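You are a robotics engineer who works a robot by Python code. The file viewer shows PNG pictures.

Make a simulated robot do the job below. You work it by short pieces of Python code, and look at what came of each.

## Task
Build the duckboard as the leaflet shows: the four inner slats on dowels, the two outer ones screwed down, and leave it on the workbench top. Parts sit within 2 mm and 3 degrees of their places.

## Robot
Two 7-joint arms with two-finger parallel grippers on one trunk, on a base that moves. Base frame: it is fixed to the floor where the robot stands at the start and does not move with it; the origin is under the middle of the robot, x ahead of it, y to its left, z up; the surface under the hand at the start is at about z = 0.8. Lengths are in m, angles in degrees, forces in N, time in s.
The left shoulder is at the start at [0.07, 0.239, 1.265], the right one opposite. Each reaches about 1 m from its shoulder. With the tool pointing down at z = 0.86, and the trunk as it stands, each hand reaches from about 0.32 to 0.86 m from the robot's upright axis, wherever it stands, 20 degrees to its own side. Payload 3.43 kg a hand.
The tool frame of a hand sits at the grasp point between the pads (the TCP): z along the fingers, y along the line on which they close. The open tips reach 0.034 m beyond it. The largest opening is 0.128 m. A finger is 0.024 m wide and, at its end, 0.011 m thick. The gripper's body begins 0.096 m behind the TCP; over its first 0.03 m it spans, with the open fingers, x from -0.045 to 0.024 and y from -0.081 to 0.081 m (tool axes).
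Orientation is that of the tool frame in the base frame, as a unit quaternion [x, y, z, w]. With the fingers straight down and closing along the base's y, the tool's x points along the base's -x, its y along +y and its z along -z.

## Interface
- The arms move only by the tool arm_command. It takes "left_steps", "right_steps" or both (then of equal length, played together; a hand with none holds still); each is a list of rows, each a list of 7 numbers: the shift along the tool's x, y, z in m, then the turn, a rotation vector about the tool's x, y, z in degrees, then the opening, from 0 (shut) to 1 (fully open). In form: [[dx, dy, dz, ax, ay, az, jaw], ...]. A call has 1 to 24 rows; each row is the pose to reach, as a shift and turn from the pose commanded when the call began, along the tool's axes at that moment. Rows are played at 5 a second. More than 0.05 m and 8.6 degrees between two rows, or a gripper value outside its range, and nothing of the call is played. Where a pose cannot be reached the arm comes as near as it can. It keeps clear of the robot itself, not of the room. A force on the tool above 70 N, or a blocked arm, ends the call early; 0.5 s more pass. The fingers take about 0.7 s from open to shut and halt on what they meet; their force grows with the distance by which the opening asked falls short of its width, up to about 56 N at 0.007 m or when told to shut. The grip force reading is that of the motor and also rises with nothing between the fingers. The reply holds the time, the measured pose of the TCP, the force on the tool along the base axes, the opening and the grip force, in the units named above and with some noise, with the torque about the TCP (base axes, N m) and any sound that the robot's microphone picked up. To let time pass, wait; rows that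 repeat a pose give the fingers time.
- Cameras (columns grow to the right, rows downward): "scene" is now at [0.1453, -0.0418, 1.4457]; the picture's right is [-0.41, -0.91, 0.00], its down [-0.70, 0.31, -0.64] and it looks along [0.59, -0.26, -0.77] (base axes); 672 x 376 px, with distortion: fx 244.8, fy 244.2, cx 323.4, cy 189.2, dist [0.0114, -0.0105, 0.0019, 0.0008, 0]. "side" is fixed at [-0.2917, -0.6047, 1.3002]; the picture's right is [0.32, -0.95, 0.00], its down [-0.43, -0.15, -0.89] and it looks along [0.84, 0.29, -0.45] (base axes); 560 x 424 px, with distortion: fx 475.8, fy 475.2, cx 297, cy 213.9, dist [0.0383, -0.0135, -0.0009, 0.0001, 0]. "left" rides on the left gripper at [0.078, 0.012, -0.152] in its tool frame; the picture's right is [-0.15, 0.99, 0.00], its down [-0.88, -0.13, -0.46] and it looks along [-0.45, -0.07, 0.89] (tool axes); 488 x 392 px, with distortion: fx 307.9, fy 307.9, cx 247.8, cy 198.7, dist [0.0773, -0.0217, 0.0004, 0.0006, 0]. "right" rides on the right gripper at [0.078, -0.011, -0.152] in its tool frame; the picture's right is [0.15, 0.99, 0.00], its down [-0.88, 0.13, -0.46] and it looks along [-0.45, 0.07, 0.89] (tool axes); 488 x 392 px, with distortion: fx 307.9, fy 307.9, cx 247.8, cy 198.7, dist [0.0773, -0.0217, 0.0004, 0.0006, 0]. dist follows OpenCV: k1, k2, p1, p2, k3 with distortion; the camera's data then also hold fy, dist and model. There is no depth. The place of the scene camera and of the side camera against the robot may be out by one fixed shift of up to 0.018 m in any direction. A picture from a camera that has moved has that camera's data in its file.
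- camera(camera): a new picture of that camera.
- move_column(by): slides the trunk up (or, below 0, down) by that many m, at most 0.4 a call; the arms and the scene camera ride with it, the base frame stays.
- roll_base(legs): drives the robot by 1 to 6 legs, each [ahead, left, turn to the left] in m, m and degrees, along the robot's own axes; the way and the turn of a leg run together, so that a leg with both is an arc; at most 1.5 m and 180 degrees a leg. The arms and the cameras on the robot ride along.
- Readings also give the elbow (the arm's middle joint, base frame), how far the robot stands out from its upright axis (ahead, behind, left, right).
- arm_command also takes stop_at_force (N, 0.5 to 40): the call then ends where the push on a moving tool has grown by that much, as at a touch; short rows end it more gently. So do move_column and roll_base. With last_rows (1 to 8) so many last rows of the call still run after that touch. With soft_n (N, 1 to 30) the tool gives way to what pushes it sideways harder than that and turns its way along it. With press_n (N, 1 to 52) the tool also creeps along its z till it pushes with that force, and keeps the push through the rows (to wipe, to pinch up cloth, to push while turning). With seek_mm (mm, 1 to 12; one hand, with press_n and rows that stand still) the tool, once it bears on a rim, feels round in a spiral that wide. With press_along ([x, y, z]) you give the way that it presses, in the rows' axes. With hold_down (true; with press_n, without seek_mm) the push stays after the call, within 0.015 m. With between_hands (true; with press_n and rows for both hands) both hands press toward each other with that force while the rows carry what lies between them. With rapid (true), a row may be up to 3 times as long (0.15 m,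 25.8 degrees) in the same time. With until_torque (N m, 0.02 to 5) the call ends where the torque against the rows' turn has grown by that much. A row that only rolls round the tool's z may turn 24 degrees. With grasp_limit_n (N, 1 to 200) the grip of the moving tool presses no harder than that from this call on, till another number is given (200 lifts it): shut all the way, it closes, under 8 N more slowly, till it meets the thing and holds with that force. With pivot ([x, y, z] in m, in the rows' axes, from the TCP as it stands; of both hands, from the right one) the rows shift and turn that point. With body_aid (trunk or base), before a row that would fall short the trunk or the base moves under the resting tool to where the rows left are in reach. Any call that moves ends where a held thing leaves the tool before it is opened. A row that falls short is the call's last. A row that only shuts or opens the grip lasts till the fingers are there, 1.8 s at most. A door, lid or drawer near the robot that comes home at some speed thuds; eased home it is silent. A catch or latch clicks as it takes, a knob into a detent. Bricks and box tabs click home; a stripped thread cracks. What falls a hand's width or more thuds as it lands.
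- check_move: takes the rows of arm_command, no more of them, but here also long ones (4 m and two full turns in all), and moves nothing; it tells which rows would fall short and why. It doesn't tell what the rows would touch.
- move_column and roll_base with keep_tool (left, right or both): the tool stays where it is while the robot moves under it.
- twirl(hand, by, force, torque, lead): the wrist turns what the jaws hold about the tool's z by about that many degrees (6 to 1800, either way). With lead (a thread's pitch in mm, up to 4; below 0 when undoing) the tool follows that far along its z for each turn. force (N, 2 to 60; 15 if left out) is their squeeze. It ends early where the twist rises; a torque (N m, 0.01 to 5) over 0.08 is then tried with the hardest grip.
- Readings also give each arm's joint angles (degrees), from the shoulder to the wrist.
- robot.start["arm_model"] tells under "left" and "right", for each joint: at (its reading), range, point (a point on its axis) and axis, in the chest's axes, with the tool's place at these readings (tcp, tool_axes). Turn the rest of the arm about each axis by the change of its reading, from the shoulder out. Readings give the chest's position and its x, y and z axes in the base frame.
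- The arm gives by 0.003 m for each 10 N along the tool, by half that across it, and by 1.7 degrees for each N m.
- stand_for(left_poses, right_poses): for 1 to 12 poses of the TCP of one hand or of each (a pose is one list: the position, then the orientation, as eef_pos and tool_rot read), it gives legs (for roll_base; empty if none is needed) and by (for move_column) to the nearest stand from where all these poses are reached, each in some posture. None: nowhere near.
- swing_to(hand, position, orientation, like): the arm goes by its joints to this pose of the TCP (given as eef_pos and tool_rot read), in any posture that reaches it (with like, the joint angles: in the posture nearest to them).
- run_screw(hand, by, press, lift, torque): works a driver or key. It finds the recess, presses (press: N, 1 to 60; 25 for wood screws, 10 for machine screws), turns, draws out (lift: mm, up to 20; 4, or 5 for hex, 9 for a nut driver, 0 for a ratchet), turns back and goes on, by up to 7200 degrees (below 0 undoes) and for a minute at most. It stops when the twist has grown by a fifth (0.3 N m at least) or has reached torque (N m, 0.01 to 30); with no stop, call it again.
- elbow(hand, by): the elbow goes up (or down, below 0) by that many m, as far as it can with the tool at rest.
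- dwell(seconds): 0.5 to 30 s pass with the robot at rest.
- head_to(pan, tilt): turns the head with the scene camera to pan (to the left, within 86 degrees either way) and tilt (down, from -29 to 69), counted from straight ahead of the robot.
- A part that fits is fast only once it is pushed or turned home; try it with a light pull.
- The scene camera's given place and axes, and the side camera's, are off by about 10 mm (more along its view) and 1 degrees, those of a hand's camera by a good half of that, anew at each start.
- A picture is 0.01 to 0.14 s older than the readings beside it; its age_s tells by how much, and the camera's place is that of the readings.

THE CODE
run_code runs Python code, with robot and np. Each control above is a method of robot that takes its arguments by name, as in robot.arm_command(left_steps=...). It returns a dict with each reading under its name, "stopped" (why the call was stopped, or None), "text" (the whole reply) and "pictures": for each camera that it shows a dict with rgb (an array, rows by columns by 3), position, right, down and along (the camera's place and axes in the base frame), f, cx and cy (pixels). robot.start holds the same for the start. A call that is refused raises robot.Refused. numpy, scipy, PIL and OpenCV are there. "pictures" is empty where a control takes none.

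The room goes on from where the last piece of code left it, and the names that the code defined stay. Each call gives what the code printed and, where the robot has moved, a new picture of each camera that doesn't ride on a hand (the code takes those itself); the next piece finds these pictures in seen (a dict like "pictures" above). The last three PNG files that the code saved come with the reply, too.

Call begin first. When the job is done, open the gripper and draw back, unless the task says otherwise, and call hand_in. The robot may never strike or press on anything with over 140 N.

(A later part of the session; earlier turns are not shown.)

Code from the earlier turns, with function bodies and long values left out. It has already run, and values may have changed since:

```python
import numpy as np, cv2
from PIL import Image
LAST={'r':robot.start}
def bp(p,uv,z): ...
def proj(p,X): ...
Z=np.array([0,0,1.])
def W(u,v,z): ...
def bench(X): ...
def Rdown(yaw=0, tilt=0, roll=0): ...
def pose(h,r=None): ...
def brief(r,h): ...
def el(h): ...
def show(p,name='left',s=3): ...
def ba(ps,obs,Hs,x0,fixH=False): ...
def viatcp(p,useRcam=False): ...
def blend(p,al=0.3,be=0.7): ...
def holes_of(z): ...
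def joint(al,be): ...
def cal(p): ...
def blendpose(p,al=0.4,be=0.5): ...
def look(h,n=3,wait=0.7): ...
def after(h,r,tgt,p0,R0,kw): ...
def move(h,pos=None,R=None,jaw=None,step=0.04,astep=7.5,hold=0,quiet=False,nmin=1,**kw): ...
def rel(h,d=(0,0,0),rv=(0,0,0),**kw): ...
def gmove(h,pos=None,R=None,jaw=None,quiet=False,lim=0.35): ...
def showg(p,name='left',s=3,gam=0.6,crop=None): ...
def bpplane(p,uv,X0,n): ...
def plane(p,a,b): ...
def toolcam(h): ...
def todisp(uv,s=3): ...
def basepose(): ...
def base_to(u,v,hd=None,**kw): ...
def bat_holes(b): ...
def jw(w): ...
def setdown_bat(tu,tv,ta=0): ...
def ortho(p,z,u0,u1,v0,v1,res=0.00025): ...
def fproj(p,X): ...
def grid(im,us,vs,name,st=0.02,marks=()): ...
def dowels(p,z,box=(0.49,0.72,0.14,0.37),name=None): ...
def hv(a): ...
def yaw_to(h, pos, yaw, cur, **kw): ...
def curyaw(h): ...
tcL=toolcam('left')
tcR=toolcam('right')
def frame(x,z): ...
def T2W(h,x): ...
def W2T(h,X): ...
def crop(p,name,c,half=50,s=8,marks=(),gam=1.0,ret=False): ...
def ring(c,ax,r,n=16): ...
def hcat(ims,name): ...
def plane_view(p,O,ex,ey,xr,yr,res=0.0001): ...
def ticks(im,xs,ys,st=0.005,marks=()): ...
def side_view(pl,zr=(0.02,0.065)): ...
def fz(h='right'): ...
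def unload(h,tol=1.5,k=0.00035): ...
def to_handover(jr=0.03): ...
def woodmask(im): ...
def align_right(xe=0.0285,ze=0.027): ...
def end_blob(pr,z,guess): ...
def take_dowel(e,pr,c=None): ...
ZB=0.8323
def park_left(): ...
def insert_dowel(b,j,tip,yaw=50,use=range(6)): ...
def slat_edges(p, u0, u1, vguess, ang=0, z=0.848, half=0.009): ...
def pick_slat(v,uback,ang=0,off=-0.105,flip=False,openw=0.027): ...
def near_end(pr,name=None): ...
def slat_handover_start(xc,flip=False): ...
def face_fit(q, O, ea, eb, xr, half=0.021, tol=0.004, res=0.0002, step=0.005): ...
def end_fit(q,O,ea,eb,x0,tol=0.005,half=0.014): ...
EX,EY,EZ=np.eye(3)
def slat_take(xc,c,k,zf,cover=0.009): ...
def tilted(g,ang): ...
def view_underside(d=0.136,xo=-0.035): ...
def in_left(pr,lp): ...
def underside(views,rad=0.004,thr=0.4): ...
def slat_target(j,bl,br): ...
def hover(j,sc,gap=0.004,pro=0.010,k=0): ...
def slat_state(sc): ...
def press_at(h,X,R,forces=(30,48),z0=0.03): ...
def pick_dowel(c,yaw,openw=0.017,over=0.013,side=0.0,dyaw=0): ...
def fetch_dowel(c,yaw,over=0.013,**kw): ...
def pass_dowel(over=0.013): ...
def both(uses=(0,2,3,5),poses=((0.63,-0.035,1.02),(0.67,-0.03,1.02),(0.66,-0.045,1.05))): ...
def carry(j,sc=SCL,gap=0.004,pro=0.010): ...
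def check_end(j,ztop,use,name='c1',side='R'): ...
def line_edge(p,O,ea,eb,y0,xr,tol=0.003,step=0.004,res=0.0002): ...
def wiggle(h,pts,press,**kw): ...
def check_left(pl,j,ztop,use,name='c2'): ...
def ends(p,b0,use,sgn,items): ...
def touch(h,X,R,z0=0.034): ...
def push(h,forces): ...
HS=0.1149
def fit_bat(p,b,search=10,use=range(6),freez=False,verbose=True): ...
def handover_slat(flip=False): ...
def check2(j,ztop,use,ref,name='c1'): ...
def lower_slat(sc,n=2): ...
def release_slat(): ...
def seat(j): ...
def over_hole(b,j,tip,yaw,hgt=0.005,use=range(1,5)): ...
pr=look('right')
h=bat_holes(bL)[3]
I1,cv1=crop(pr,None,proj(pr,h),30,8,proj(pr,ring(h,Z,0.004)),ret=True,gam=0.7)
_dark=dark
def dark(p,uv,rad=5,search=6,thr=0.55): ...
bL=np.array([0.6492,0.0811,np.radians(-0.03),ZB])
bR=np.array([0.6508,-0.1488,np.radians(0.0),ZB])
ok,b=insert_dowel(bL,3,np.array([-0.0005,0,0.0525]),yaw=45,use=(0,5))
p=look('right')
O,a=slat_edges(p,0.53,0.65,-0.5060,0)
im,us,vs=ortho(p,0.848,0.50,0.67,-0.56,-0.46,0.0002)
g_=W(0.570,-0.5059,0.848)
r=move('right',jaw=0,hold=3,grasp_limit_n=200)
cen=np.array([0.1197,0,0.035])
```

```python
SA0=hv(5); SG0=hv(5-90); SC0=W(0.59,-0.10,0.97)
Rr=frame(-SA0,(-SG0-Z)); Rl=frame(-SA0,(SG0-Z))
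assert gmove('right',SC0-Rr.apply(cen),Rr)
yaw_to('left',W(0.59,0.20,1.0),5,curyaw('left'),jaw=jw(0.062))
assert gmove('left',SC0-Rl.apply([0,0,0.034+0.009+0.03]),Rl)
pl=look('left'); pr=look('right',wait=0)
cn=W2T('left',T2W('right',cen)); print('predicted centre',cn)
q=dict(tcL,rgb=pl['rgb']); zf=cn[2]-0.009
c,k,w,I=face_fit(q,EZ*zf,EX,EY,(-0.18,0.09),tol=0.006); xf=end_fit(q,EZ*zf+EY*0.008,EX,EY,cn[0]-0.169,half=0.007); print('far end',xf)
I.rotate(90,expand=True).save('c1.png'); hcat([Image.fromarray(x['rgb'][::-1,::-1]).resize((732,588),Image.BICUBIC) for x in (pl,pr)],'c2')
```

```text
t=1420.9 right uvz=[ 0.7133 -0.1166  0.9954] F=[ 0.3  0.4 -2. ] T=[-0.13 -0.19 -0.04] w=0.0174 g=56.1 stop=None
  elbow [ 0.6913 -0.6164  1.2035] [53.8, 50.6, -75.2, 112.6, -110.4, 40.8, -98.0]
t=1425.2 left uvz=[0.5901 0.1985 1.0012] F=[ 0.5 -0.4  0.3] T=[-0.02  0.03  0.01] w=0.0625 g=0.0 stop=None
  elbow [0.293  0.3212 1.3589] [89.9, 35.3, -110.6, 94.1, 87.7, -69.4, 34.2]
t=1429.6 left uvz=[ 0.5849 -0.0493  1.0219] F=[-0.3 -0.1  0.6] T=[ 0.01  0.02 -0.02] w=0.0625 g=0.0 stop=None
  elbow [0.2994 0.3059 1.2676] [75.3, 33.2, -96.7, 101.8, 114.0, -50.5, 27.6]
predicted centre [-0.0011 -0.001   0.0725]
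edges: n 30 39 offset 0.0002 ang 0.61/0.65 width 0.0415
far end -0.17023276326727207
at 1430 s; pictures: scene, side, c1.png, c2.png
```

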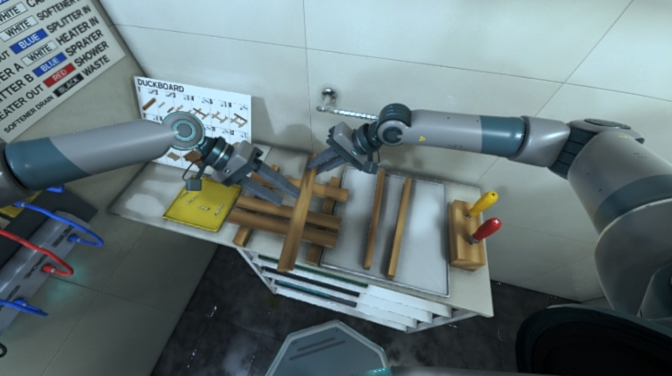

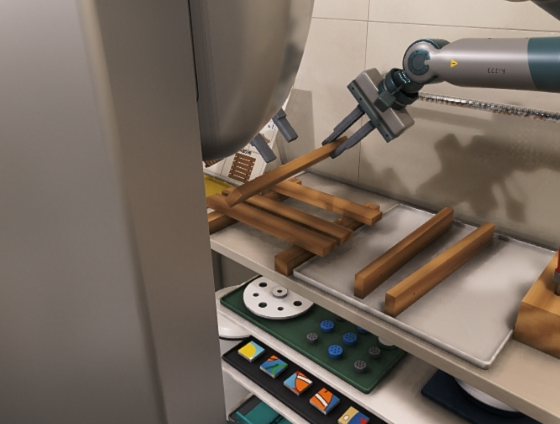

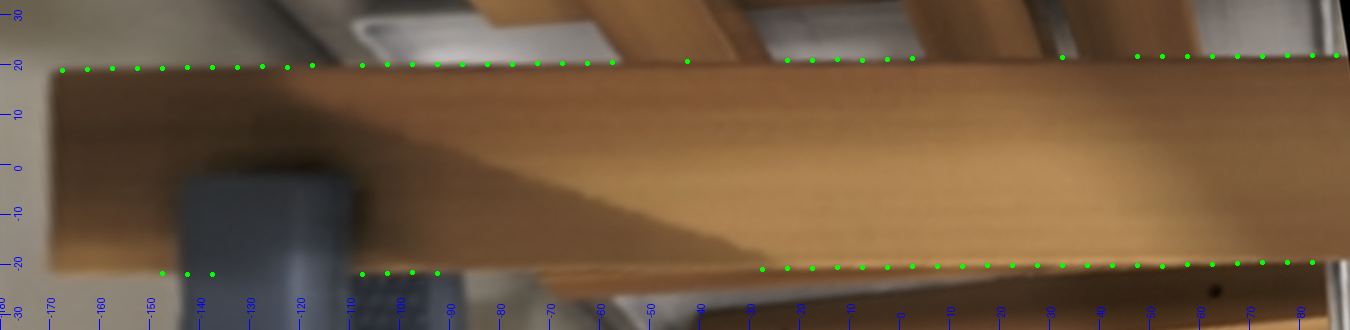

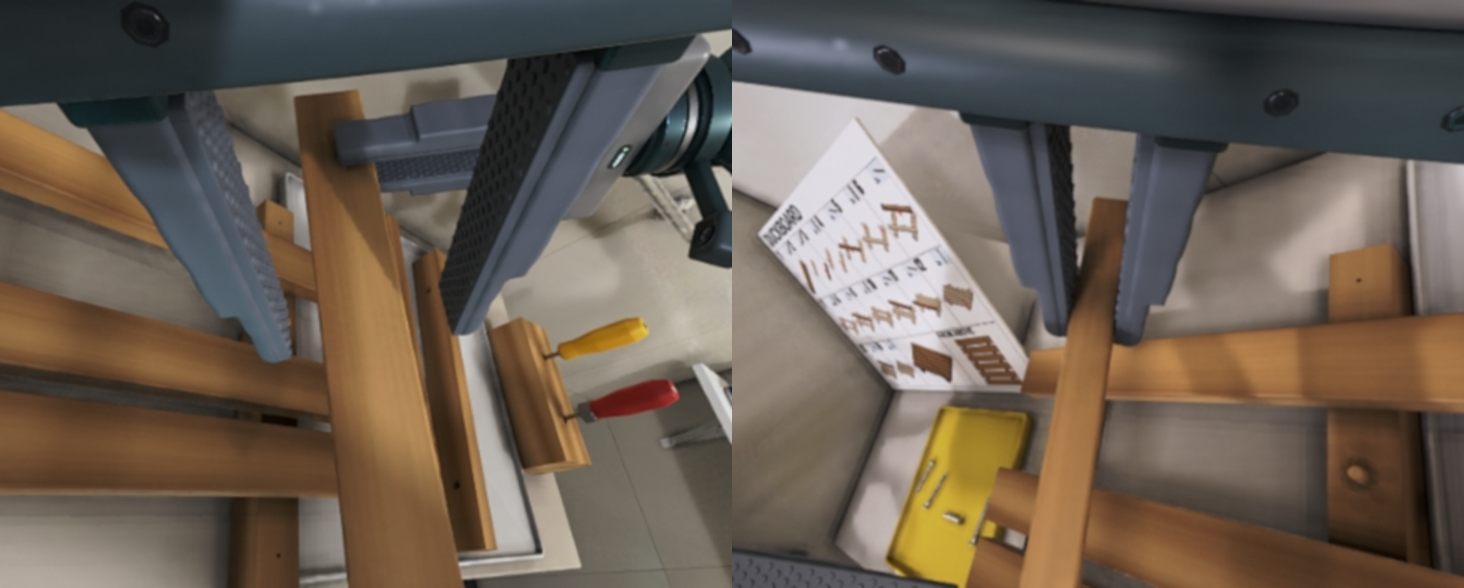

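```python
slat_take(-0.0013,c,k,zf)
sc=carry(3)
gmove('right',W(0.73,-0.196,0.95),Rdown(0,-10),jaw=0)
pl=look('left'); ztop=bench(T2W('left',[0,0,0.0245]))[2]; print(ztop,bench(T2W('left',sc+[-HS,0,0])),bench(T2W('left',sc+[HS,0,0])))
def check3(j,ztop,ref,name='c1'):
    pr=look('right',4); b=bR; h=bat_holes(b)[j]; ea=hv(np.degrees(b[2])-90); eb=hv(np.degrees(b[2]))
    O=h.copy(); O[2]=ztop; cu=bench(pr['position'])
    print('camera over',(cu-bench(h)).round(4))
    e1=line_edge(pr,O,ea,eb,-0.0208,(-0.085,-0.018),tol=0.004); e2=line_edge(pr,O,ea,eb,0.0208,(-0.085,-0.018),tol=0.004); xe=end_fit(pr,O,ea,eb,0.055,tol=0.005)
    print('held: edges',e1,e2,'du %.4f'%((e1[0]+e2[0])/2),'end %.4f'%xe)
    for k in ref:
        Ok=bat_holes(b)[k]+Z*0.0177; sg=np.sign(k-j)
        try: print('slat',k,'edge',line_edge(pr,Ok,ea,eb,sg*0.0208,(-0.085,-0.018)),'end %.4f'%end_fit(pr,Ok,ea,eb,0.055,tol=0.004))
        except Exception as ex: print('slat',k,'not measured')
    im,us,vs=ortho(pr,ztop,bench(h)[0]-0.085,bench(h)[0]+0.085,-0.22,-0.02,0.0002); grid(im,us,vs,name,0.01); return pr
pr=check3(3,ztop,(2,4))
```

```text
t=1431.7 left uvz=[ 0.5888 -0.077   0.9939] F=[ 0.1  0.2 -0.8] T=[-0.03  0.01  0.03] w=0.0563 g=0.1 stop=None
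t=1432.9 left uvz=[ 0.5891 -0.0771  0.9941] F=[-1.   0.8  0. ] T=[ 0.15 -0.01  0.15] w=0.0411 g=55.8 stop=None
t=1432.9 right uvz=[ 0.7129 -0.1146  0.9957] F=[ 1.6 -0.8 -1.5] T=[-0.3  -0.21 -0.21] w=0.0174 g=55.8 stop=None
t=1435.7 left uvz=[ 0.5884 -0.0769  0.9939] F=[-0.6  0.1  1.9] T=[ 0.08 -0.02 -0.03] w=0.0411 g=56.1 stop=None
t=1446.4 left uvz=[ 0.62   -0.0347  0.9813] F=[-0.4  0.6 -1.9] T=[0.01 0.01 0.02] w=0.0411 g=56.0 stop=None
  elbow [0.4249 0.2067 1.3648] [90.5, 11.5, -115.9, 99.1, 85.9, -64.5, -31.8]
edges: n 28 25 offset 0.0002 ang 0.49/0.56 width 0.0399
target [ 0.6768 -0.0339  0.8323] -89.60122850005148 0.22989154851016305
t=1451.6 right uvz=[ 0.7297 -0.1947  0.9491] F=[ 0.   0.6 -0.4] T=[ 0.01  0.01 -0.04] w=0.0002 g=43.1 stop=None
  elbow [ 0.7251 -0.5292  1.2308] [64.9, 40.0, -82.8, 98.9, -100.5, 84.5, -92.2]
0.8623879517742729 [ 0.6791 -0.1492  0.8454] [0.6742 0.0806 0.8444]
camera over [-0.0001 -0.056   0.2823]
held: edges (np.float64(-0.0185), np.float64(0.67), 16) (np.float64(0.0232), np.float64(1.42), 14) du 0.0023 end 0.0553
slat 2 edge (np.float64(-0.0201), np.float64(-0.16), 16) end 0.0583
slat 4 edge (np.float64(0.0207), np.float64(0.49), 14) end 0.0578
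at 1453 s; pictures: scene, side, c1.png
```

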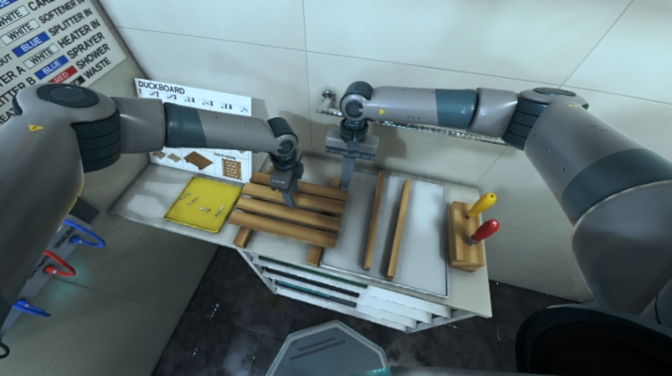

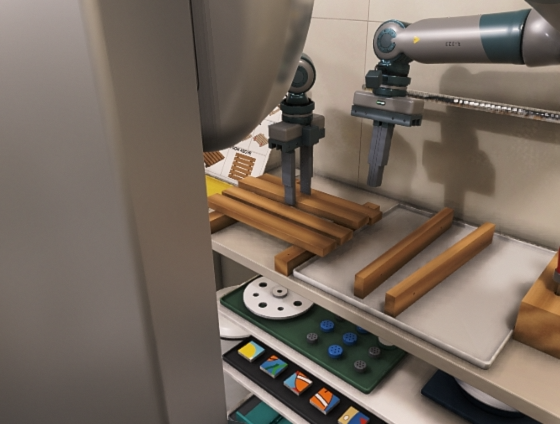

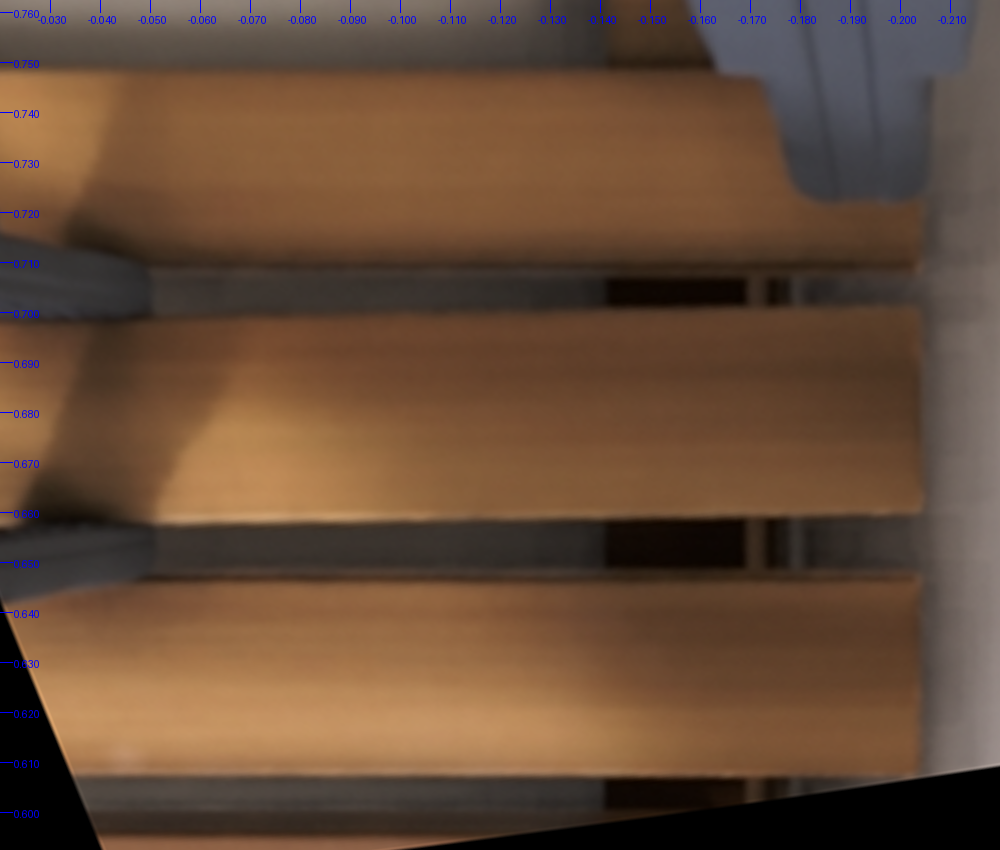

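```python
rel('left',(-0.0004,0,0),(0,0,-0.82),quiet=True)
gmove('right',W(0.728,-0.196,0.96),Rdown(0,-10),quiet=True)
pr=check3(3,ztop,(2,4))
```

```text
camera over [-0.002  -0.0586  0.2944]
held: edges (np.float64(-0.0213), np.float64(0.24), 16) (np.float64(0.0206), np.float64(1.0), 14) du -0.0003 end 0.0545
slat 2 edge (np.float64(-0.0212), np.float64(-0.05), 16) end 0.0589
slat 4 edge (np.float64(0.0192), np.float64(0.12), 14) end 0.0580
at 1455 s; pictures: scene, side, c1.png
```

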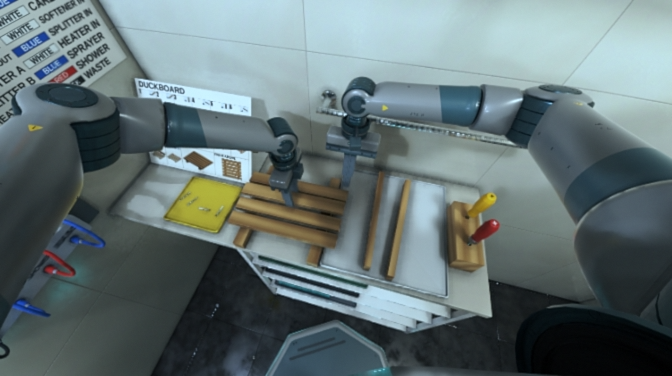

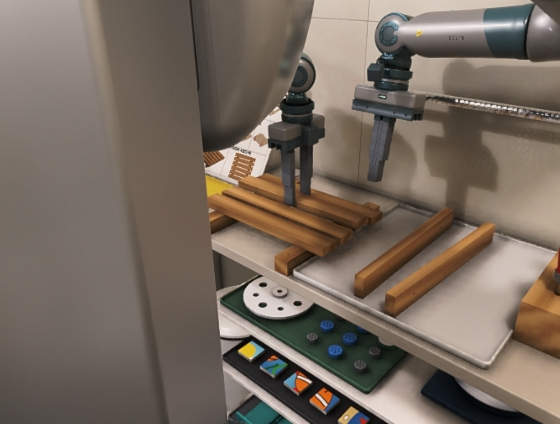

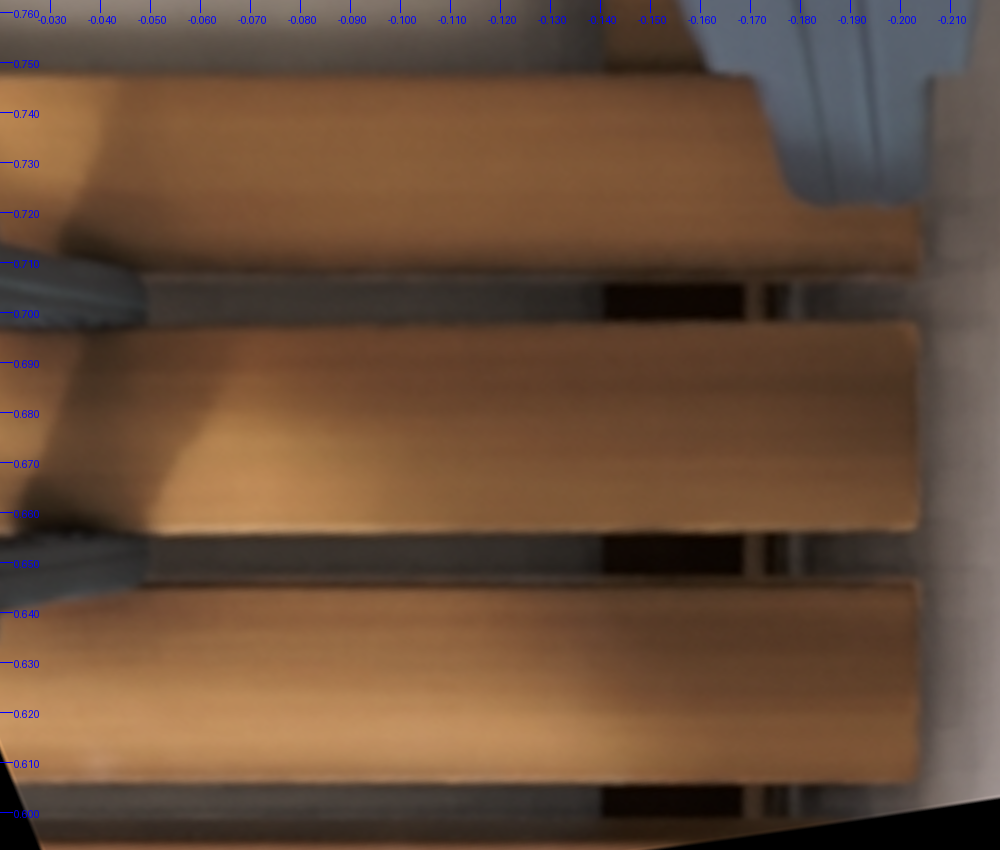

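```python
rel('left',(-0.0002,0,0),(0,0,-0.27),quiet=True)
bL=np.array([0.6497,0.0808,0,ZB]); bR=np.array([0.6503,-0.1490,0,ZB])
lower_slat(sc)
release_slat()
gmove('right',W(0.66,-0.24,0.96),Rdown(10,0),quiet=True)
tl=touch('left',bat_holes(bL)[3],Rdown(-30,0),0.032); o=push('left',(8,)); unload('left'); rel('left',(0,0,0.03),quiet=True)
gmove('left',W(0.62,0.17,0.95),Rdown(-10,0),quiet=True)
tr=touch('right',bat_holes(bR)[3],Rdown(10,0),0.032); o=push('right',(8,)); unload('right')
```

```text
underside above batten: right 0.0079 left 0.0079 (array([-0.6, -1.9, -3.5]), array([0.12, 0.04, 0.1 ]))
underside above batten: right 0.0080 left 0.0078 (array([ 3.2, -1.5, -1.1]), array([ 0.05, -0.05,  0.07]))
underside above batten: right 0.0079 left 0.0077 (array([ 0.4, -1.8,  4.4]), array([0.11, 0.01, 0.07]))
unloaded (array([-0.6, -0.2, -0.4]), array([ 0.06, -0.02,  0.01])) [ 0.6762 -0.0337  0.8821]
0.0441 (array([-2.2,  1.1,  2. ]), array([0.05, 0.  , 0.03]))
(array([ 0.4, -0.9, -1.1]), array([ 0.03, -0.02, -0.01]))
left top 0.024
left (8,) [0.0238] (array([-0.8,  0.8,  8.3]), array([-0.06, -0.03, -0.05]))
unloaded (array([ 0.6,  0. , -0.4]), array([0.01, 0.  , 0.  ])) [0.6768 0.0799 0.8893]
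right top 0.0245
right (8,) [0.0221] (array([-0.7, -3.9,  7.4]), array([0.02, 0.01, 0.  ]))
unloaded (array([-0.1, -0. ,  0.7]), array([ 0.  ,  0.  , -0.02])) [ 0.6789 -0.1492  0.8884]
at 1488 s; pictures: scene, side
```

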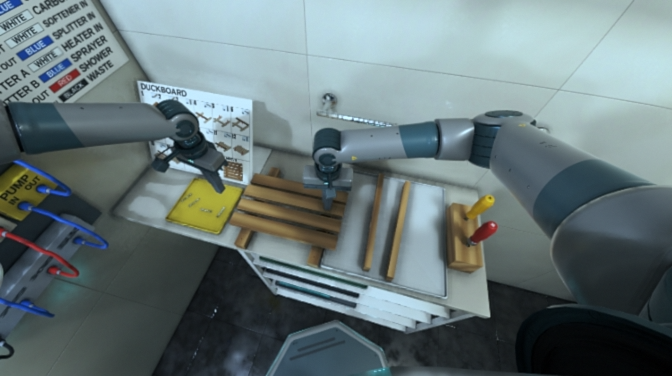

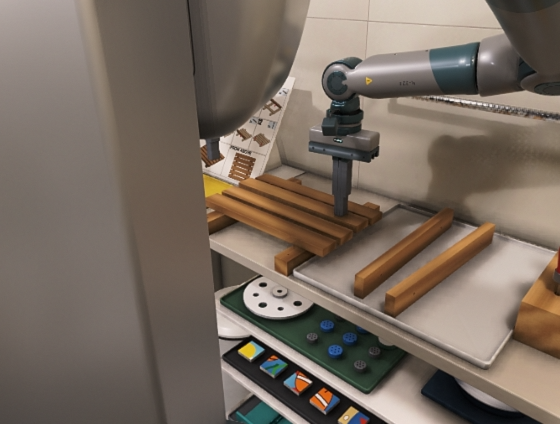

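```python
print(LAST['r']['chest position'])
seat(3)
gmove('left',W(0.58,0.30,0.98),Rdown(30,0),quiet=True)
print(LAST['r']['chest position'])
gmove('right',W(0.60,-0.035,1.05),Rdown(0,-8),jaw=1,quiet=True)
p=look('right',5); show(p,'c1',3); a=fit_bat(p,bL,4,(0,5)); b_=fit_bat(p,bR,4,(0,5))
```

```text
[0.0283, -0.3307, 1.3847]
right (15,) [0.0217] (array([-2.5, -4.6, 14.8]), array([ 0.02,  0.04, -0.02]))
unloaded (array([-1.3,  0.6, -0.1]), array([-0.04, -0.02,  0.  ])) [ 0.6768 -0.151   0.8873]
left top 0.0231
left (15, 30, 44) [0.0206, 0.0175, 0.0175] (array([-7.7,  1.4, 43.9]), array([-0.3 ,  0.25, -0.02]))
unloaded (array([-0.4, -0.5,  1.2]), array([-0.03,  0.02,  0.  ])) [0.6751 0.0831 0.8849]
right top 0.0211
right (30, 44) [0.0172, 0.0172] (array([-5.5, -9. , 44.1]), array([-0.29,  0.15, -0.04]))
unloaded (array([-0.3,  0.6, -0.2]), array([-0.02,  0.01, -0.03])) [ 0.6768 -0.1498  0.884 ]
[0.0283, -0.3318, 1.382]
bat u 0.6498 v 0.0809 ang -0.00 z 0.8323 [0] [0.]
too few holes []
at 1529 s; pictures: scene, side, c1.png
```

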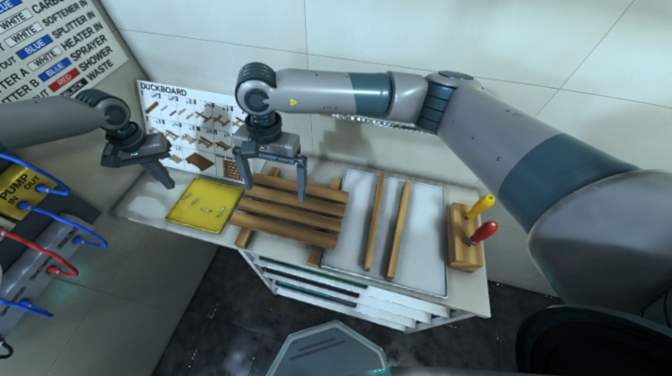

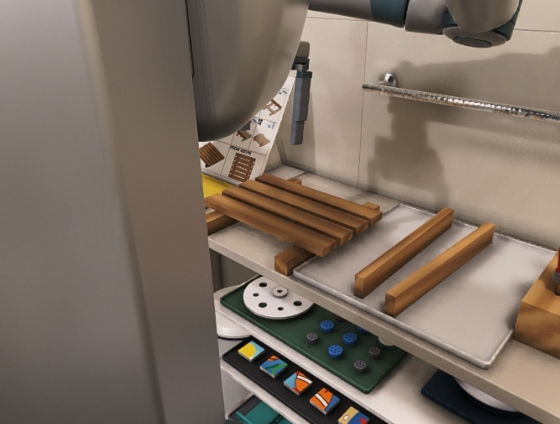

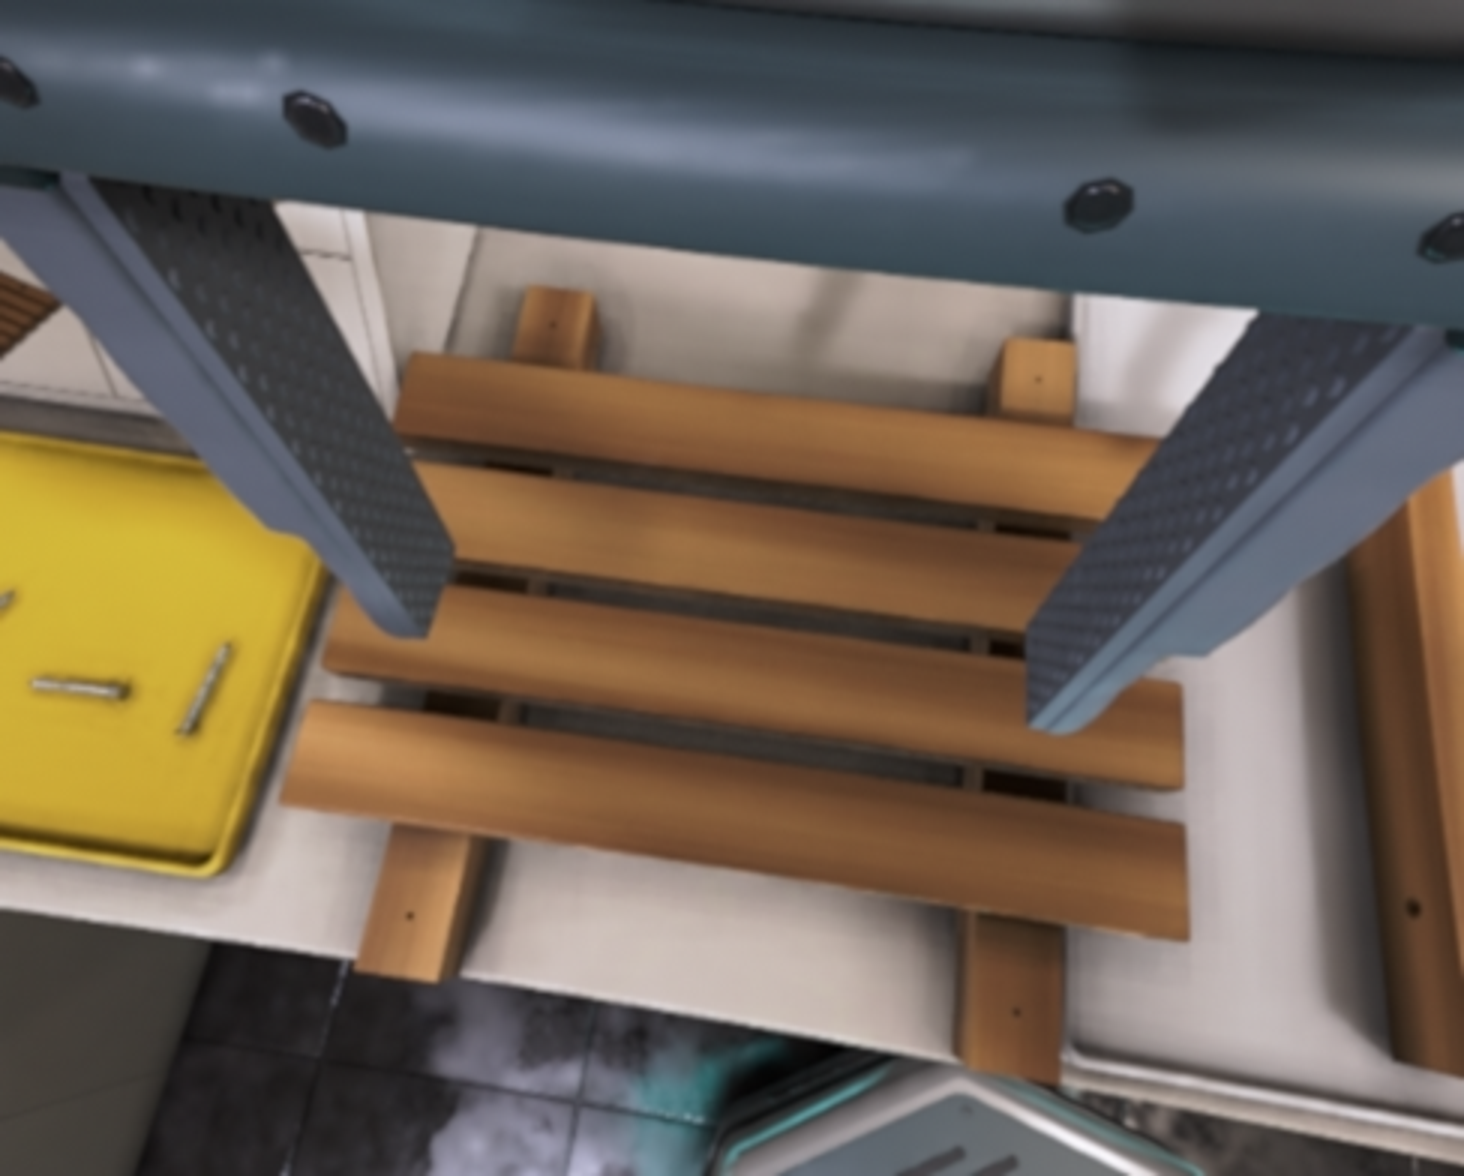

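```python
gmove('right',W(0.62,-0.2,0.96),Rdown(0,0),quiet=True)
ok=pick_slat(-0.3037,0.860); assert ok
o=handover_slat(); print(o)
pl=look('left',5); q=dict(tcL,rgb=pl['rgb'])
I1,_=crop(pl,None,proj(tcL,[o[0]-HS,o[1],o[3]]),16,12,ret=True,gam=0.7)
gmove('left',T2W('left',[0.06,0,-0.02]),None,quiet=True)
pl=look('left',5); X=W2T('left',T2W('right',[-0.106+HS,0.009,0.035])); 
hcat([I1,Image.fromarray(pl['rgb'][::-1,::-1]).resize((976,784),Image.BICUBIC)],'c2')
gmove('left',T2W('left',[-0.06,0,0.02]),None,quiet=True)
```

```text
t=1531.8 right uvz=[ 0.606  -0.3011  0.9502] F=[ 0.2 -0.1  0.2] T=[ 0.   -0.01 -0.02] w=0.0603 g=0.1 stop=None
  elbow [ 0.6956 -0.6299  1.228 ] [57.4, 52.3, -88.1, 132.7, -121.1, 86.0, -68.8]
edges 16 0.0181 0.0002
grip [ 0.586  -0.3026  0.848 ] 0.19317174581997884
t=1536.8 right uvz=[ 0.5864 -0.3026  0.8608] F=[ 0.1  0.2 -0.5] T=[ 0.02 -0.03  0.  ] w=0.0273 g=0.2 stop=None
t=1537.9 right uvz=[ 0.5863 -0.3024  0.8608] F=[-0.5 -0.1  0.3] T=[-0.01 -0.03 -0.06] w=0.0173 g=56.1 stop=None
t=1540.1 right uvz=[ 0.586  -0.3008  0.9209] F=[-0.1  0.2 -1.1] T=[0.07 0.17 0.01] w=0.0173 g=56.2 stop=None
t=1543.6 right uvz=[ 0.5591 -0.1494  0.9964] F=[ 0.1  0.4 -2.1] T=[-0.02  0.22 -0.01] w=0.0173 g=56.3 stop=None
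  elbow [ 0.6794 -0.6376  1.2018] [49.7, 52.6, -81.4, 129.8, -120.1, 42.3, -95.7]
t=1545.5 left uvz=[0.6011 0.1989 0.9976] F=[-0.2  0.1 -0.3] T=[ 0.   -0.02  0.01] w=0.0623 g=0.1 stop=None
  elbow [0.3052 0.3151 1.3626] [88.9, 33.6, -111.2, 91.1, 88.4, -68.0, 48.1]
t=1549.4 left uvz=[ 0.6345 -0.0432  1.0197] F=[ 1.1 -0.3 -0.1] T=[ 0.01 -0.05 -0.03] w=0.0623 g=0.1 stop=None
  elbow [0.3042 0.2985 1.2712] [73.6, 32.1, -96.6, 99.6, 105.6, -41.3, 42.5]
predicted centre [ 0.0009 -0.0011  0.0706]
edges: n 49 49 offset -0.0007 ang 0.24/0.31 width 0.0418
far end -0.16667358739606464
(np.float64(0.0020264126039353514), np.float64(-0.0007442588382534365), np.float64(0.0047701745456970816), np.float64(0.061598429338863024))
at 1554 s; pictures: scene, side, c1.png, c2.png
```

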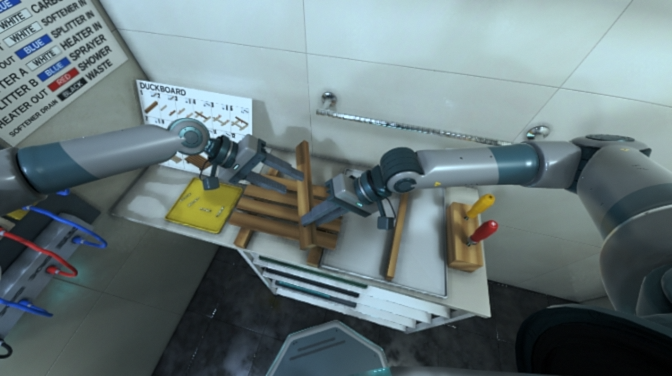

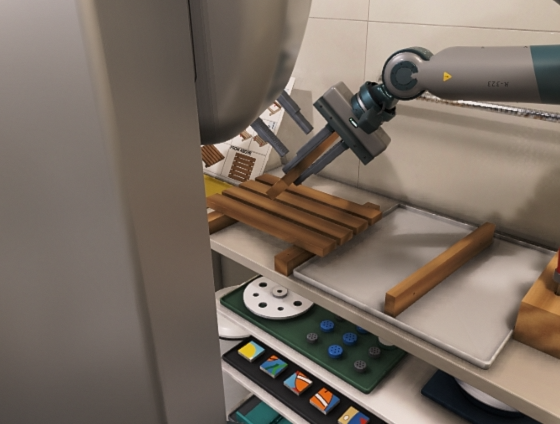

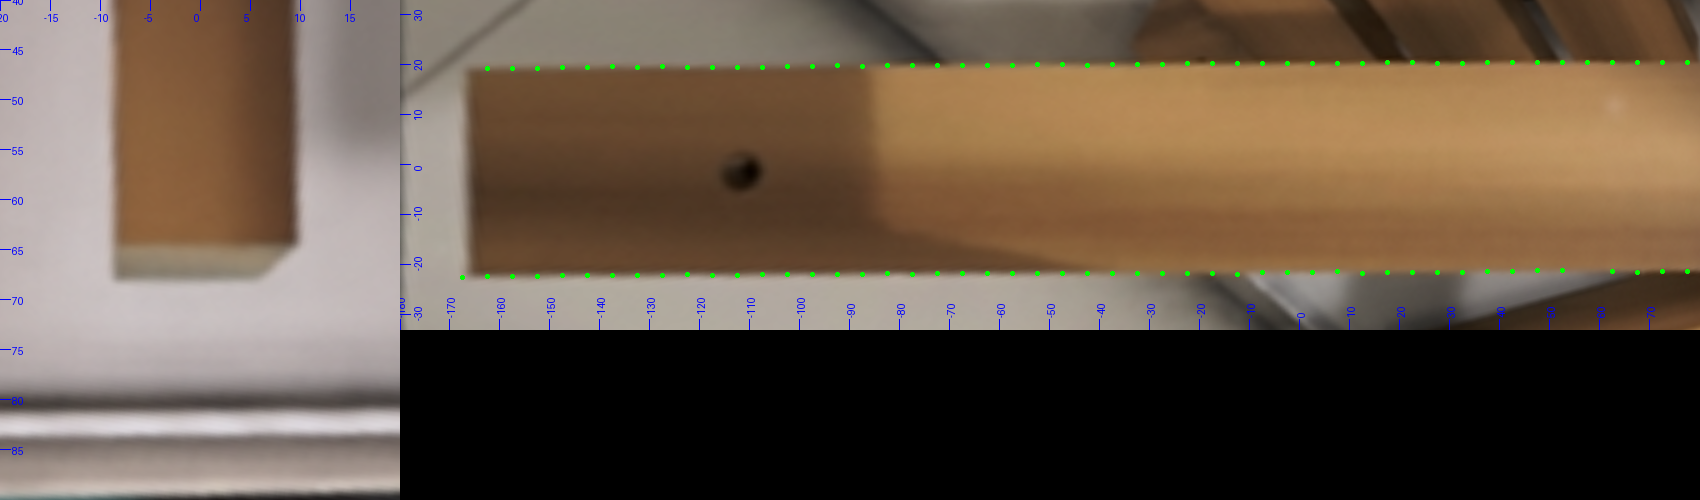

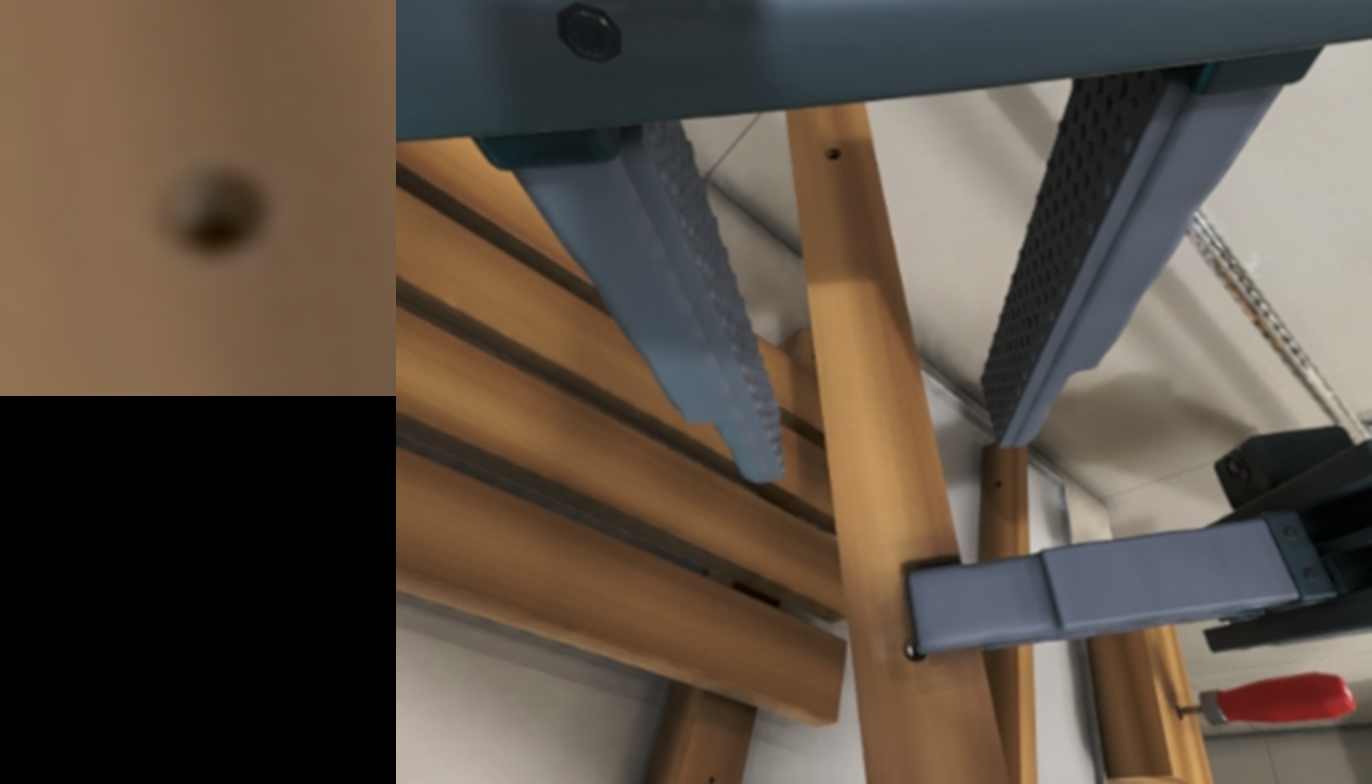

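```python
import inspect
print(pose('left'),pose('right'))
```

```text
(array([ 0.5695, -0.2816,  1.0212]), Rotation.from_matrix(array([[-0.9991,  0.0274, -0.033 ],
                            [ 0.0427,  0.7062, -0.7067],
                            [ 0.0039, -0.7075, -0.7067]]))) (array([ 0.4596, -0.352 ,  0.9956]), Rotation.from_matrix(array([[-0.9992,  0.0256,  0.0323],
                            [ 0.0409,  0.7044,  0.7086],
                            [-0.0046,  0.7094, -0.7048]])))
at 1554 s; pictures: none, as the robot has not moved
```

```python
pl=look('left',4)
cen=W2T('left',T2W('right',[-0.106,0,0.035])); print('predicted centre',cen)
q=dict(tcL,rgb=pl['rgb']); zf=cen[2]-0.009
c,k,w,I=face_fit(q,EZ*zf,EX,EY,(-0.18,0.08)); xf=end_fit(q,EZ*zf,EX,EY,cen[0]-0.169); print('far end',xf,xf+0.1687,c,k,zf)
I.rotate(90,expand=True).save('c1.png'); show(pl,'c2',2)
```

```text
predicted centre [0.0006 0.     0.0708]
edges: n 47 50 offset -0.0007 ang 0.23/0.29 width 0.0419
far end -0.16738936410320412 0.0013106358967958642 -0.0006679467611583993 0.004519804545590573 0.06183891063573014
at 1555 s; pictures: scene, side, c1.png, c2.png
```

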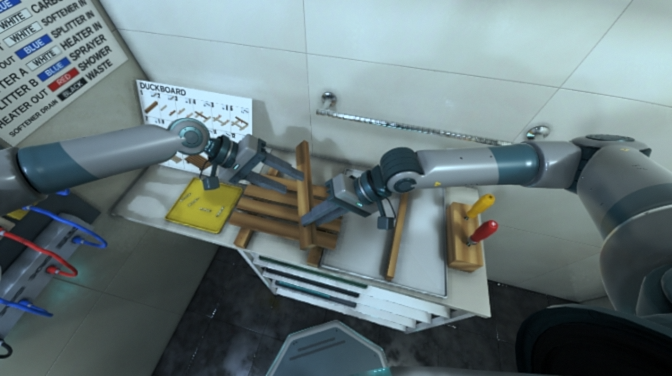

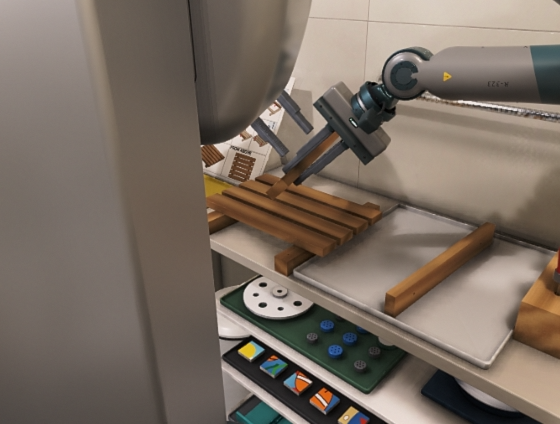

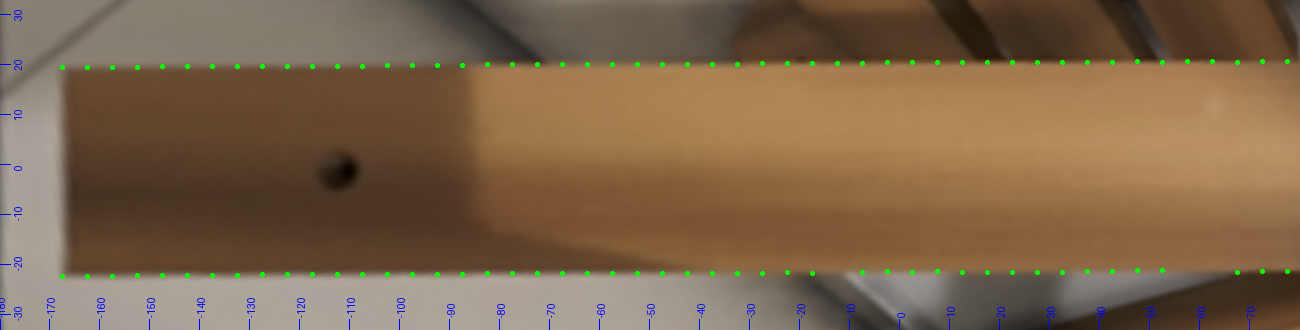

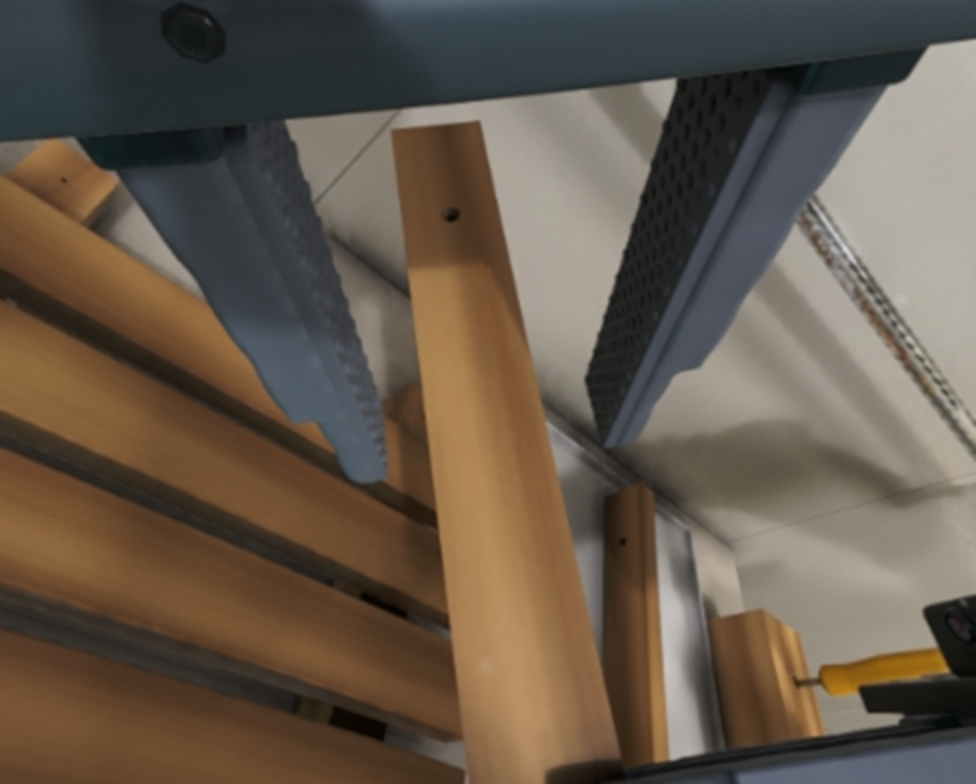

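```python
slat_take(0.0020,c,k,zf)
sc=carry(0,gap=0.004,pro=0.0); print(sc); slat_state(sc)
pl=look('left'); show(pl,'c1',2)
```

```text
t=1556.1 left uvz=[ 0.6406 -0.0678  0.9944] F=[-0.1 -0.7 -1.1] T=[-0.01  0.    0.01] w=0.0563 g=0.0 stop=None
t=1557.4 left uvz=[ 0.641  -0.0686  0.9941] F=[ 0.4 -0.8  0.1] T=[ 0.13 -0.03  0.32] w=0.0412 g=56.1 stop=None
t=1557.4 right uvz=[ 0.5592 -0.1504  0.9956] F=[-0.8  1.9 -1.3] T=[-0.15  0.15 -0.21] w=0.0173 g=56.4 stop=None
t=1560.3 left uvz=[ 0.6418 -0.0688  0.994 ] F=[ 0.1 -0.4  0.3] T=[0.09 0.02 0.01] w=0.0412 g=56.1 stop=None
t=1571.4 left uvz=[ 0.6216 -0.0345  0.9795] F=[-0.5  0.6 -2.2] T=[-0.03  0.    0.  ] w=0.0412 g=55.4 stop=None
  elbow [0.4271 0.2068 1.3631] [89.1, 11.7, -115.3, 98.4, 84.8, -64.7, -31.8]
edges: n 31 33 offset 0.0005 ang -0.12/-0.08 width 0.0419
target [ 0.5161 -0.0341  0.8323] -89.85040300439749 0.2298007832884822
[0.     0.0005 0.042 ]
underside above batten: right 0.0026 left 0.0034 (array([ 0.7, -0.6, -1.7]), array([ 0.01, -0.04, -0.03]))
at 1577 s; pictures: scene, side, c1.png
```

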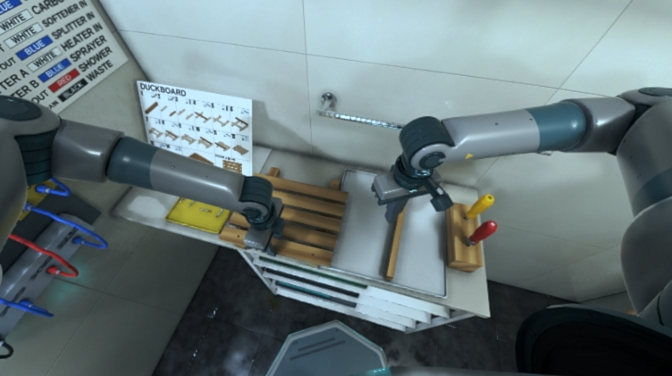

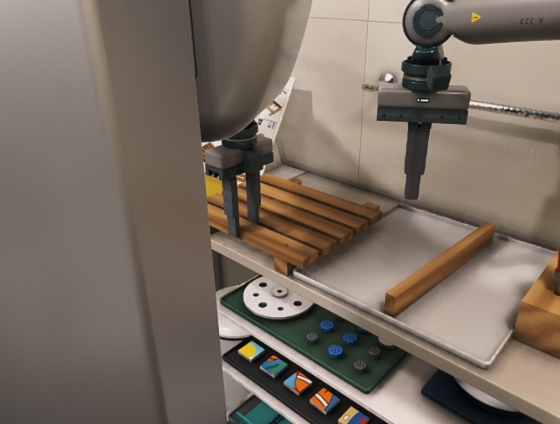

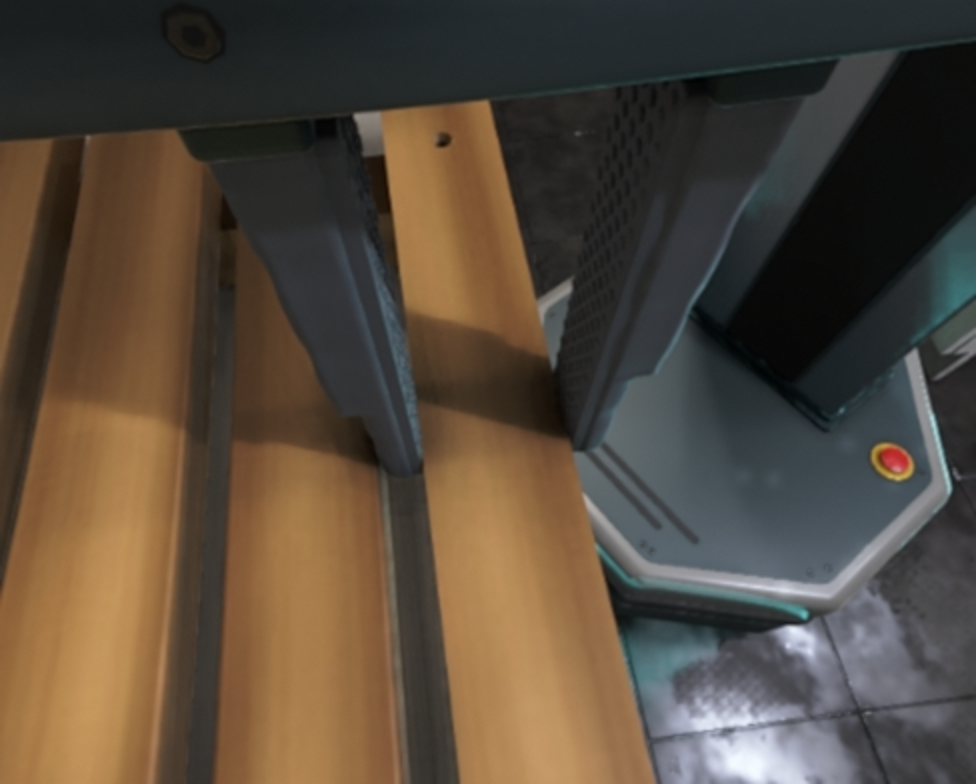

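```python
R=Rdown(-90,-10); hR=bat_holes(bR)[0]
camoff=R.apply(tcR['position']); print(bench(camoff))
tgt=hR-camoff; tgt[2]=0.90; print(bench(tgt))
yaw_to('right',W(0.56,-0.26,0.96),-90,curyaw('right'),jaw=0)
gmove('right',tgt+W(0,-0.02,0.02),R)
gmove('right',tgt,R)
pr=check3(0,ZB+0.0177+0.003,[1]); show(pr,'c2',2)
crop(pr,'c3',proj(pr,hR+Z*0.02),25,14,gam=0.7)
```

```text
[-0.0103  0.0521  0.166 ]
[ 0.5267 -0.2011  0.9   ]
t=1581.7 right uvz=[ 0.5607 -0.26    0.9605] F=[0.3 0.  0.2] T=[0.   0.01 0.02] w=0.0000 g=39.0 stop=None
  elbow [ 0.6786 -0.5712  1.1604] [48.4, 42.3, -76.9, 135.9, -123.1, 99.9, 27.0]
t=1582.7 right uvz=[ 0.5273 -0.2207  0.9202] F=[ 0.6  0.2 -0.8] T=[0.01 0.02 0.02] w=0.0000 g=38.5 stop=None
  elbow [ 0.6589 -0.5746  1.1243] [41.4, 40.3, -79.4, 134.7, -136.5, 89.7, 27.1]
t=1583.4 right uvz=[ 0.5266 -0.2008  0.899 ] F=[0.1 0.7 0.6] T=[-0.05 -0.03  0.01] w=0.0000 g=38.3 stop=None
  elbow [ 0.6493 -0.5567  1.1117] [40.6, 37.5, -80.1, 130.3, -138.0, 88.3, 26.0]
camera over [-0.0002  0.0003  0.2333]
held: edges (np.float64(-0.0215), np.float64(0.19), 9) (np.float64(0.0206), np.float64(0.18), 11) du -0.0004 end 0.0538
slat 1 edge (np.float64(0.0204), np.float64(0.14), 12) end 0.0555
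at 1584 s; pictures: scene, side, c1.png, c2.png, c3.png
```

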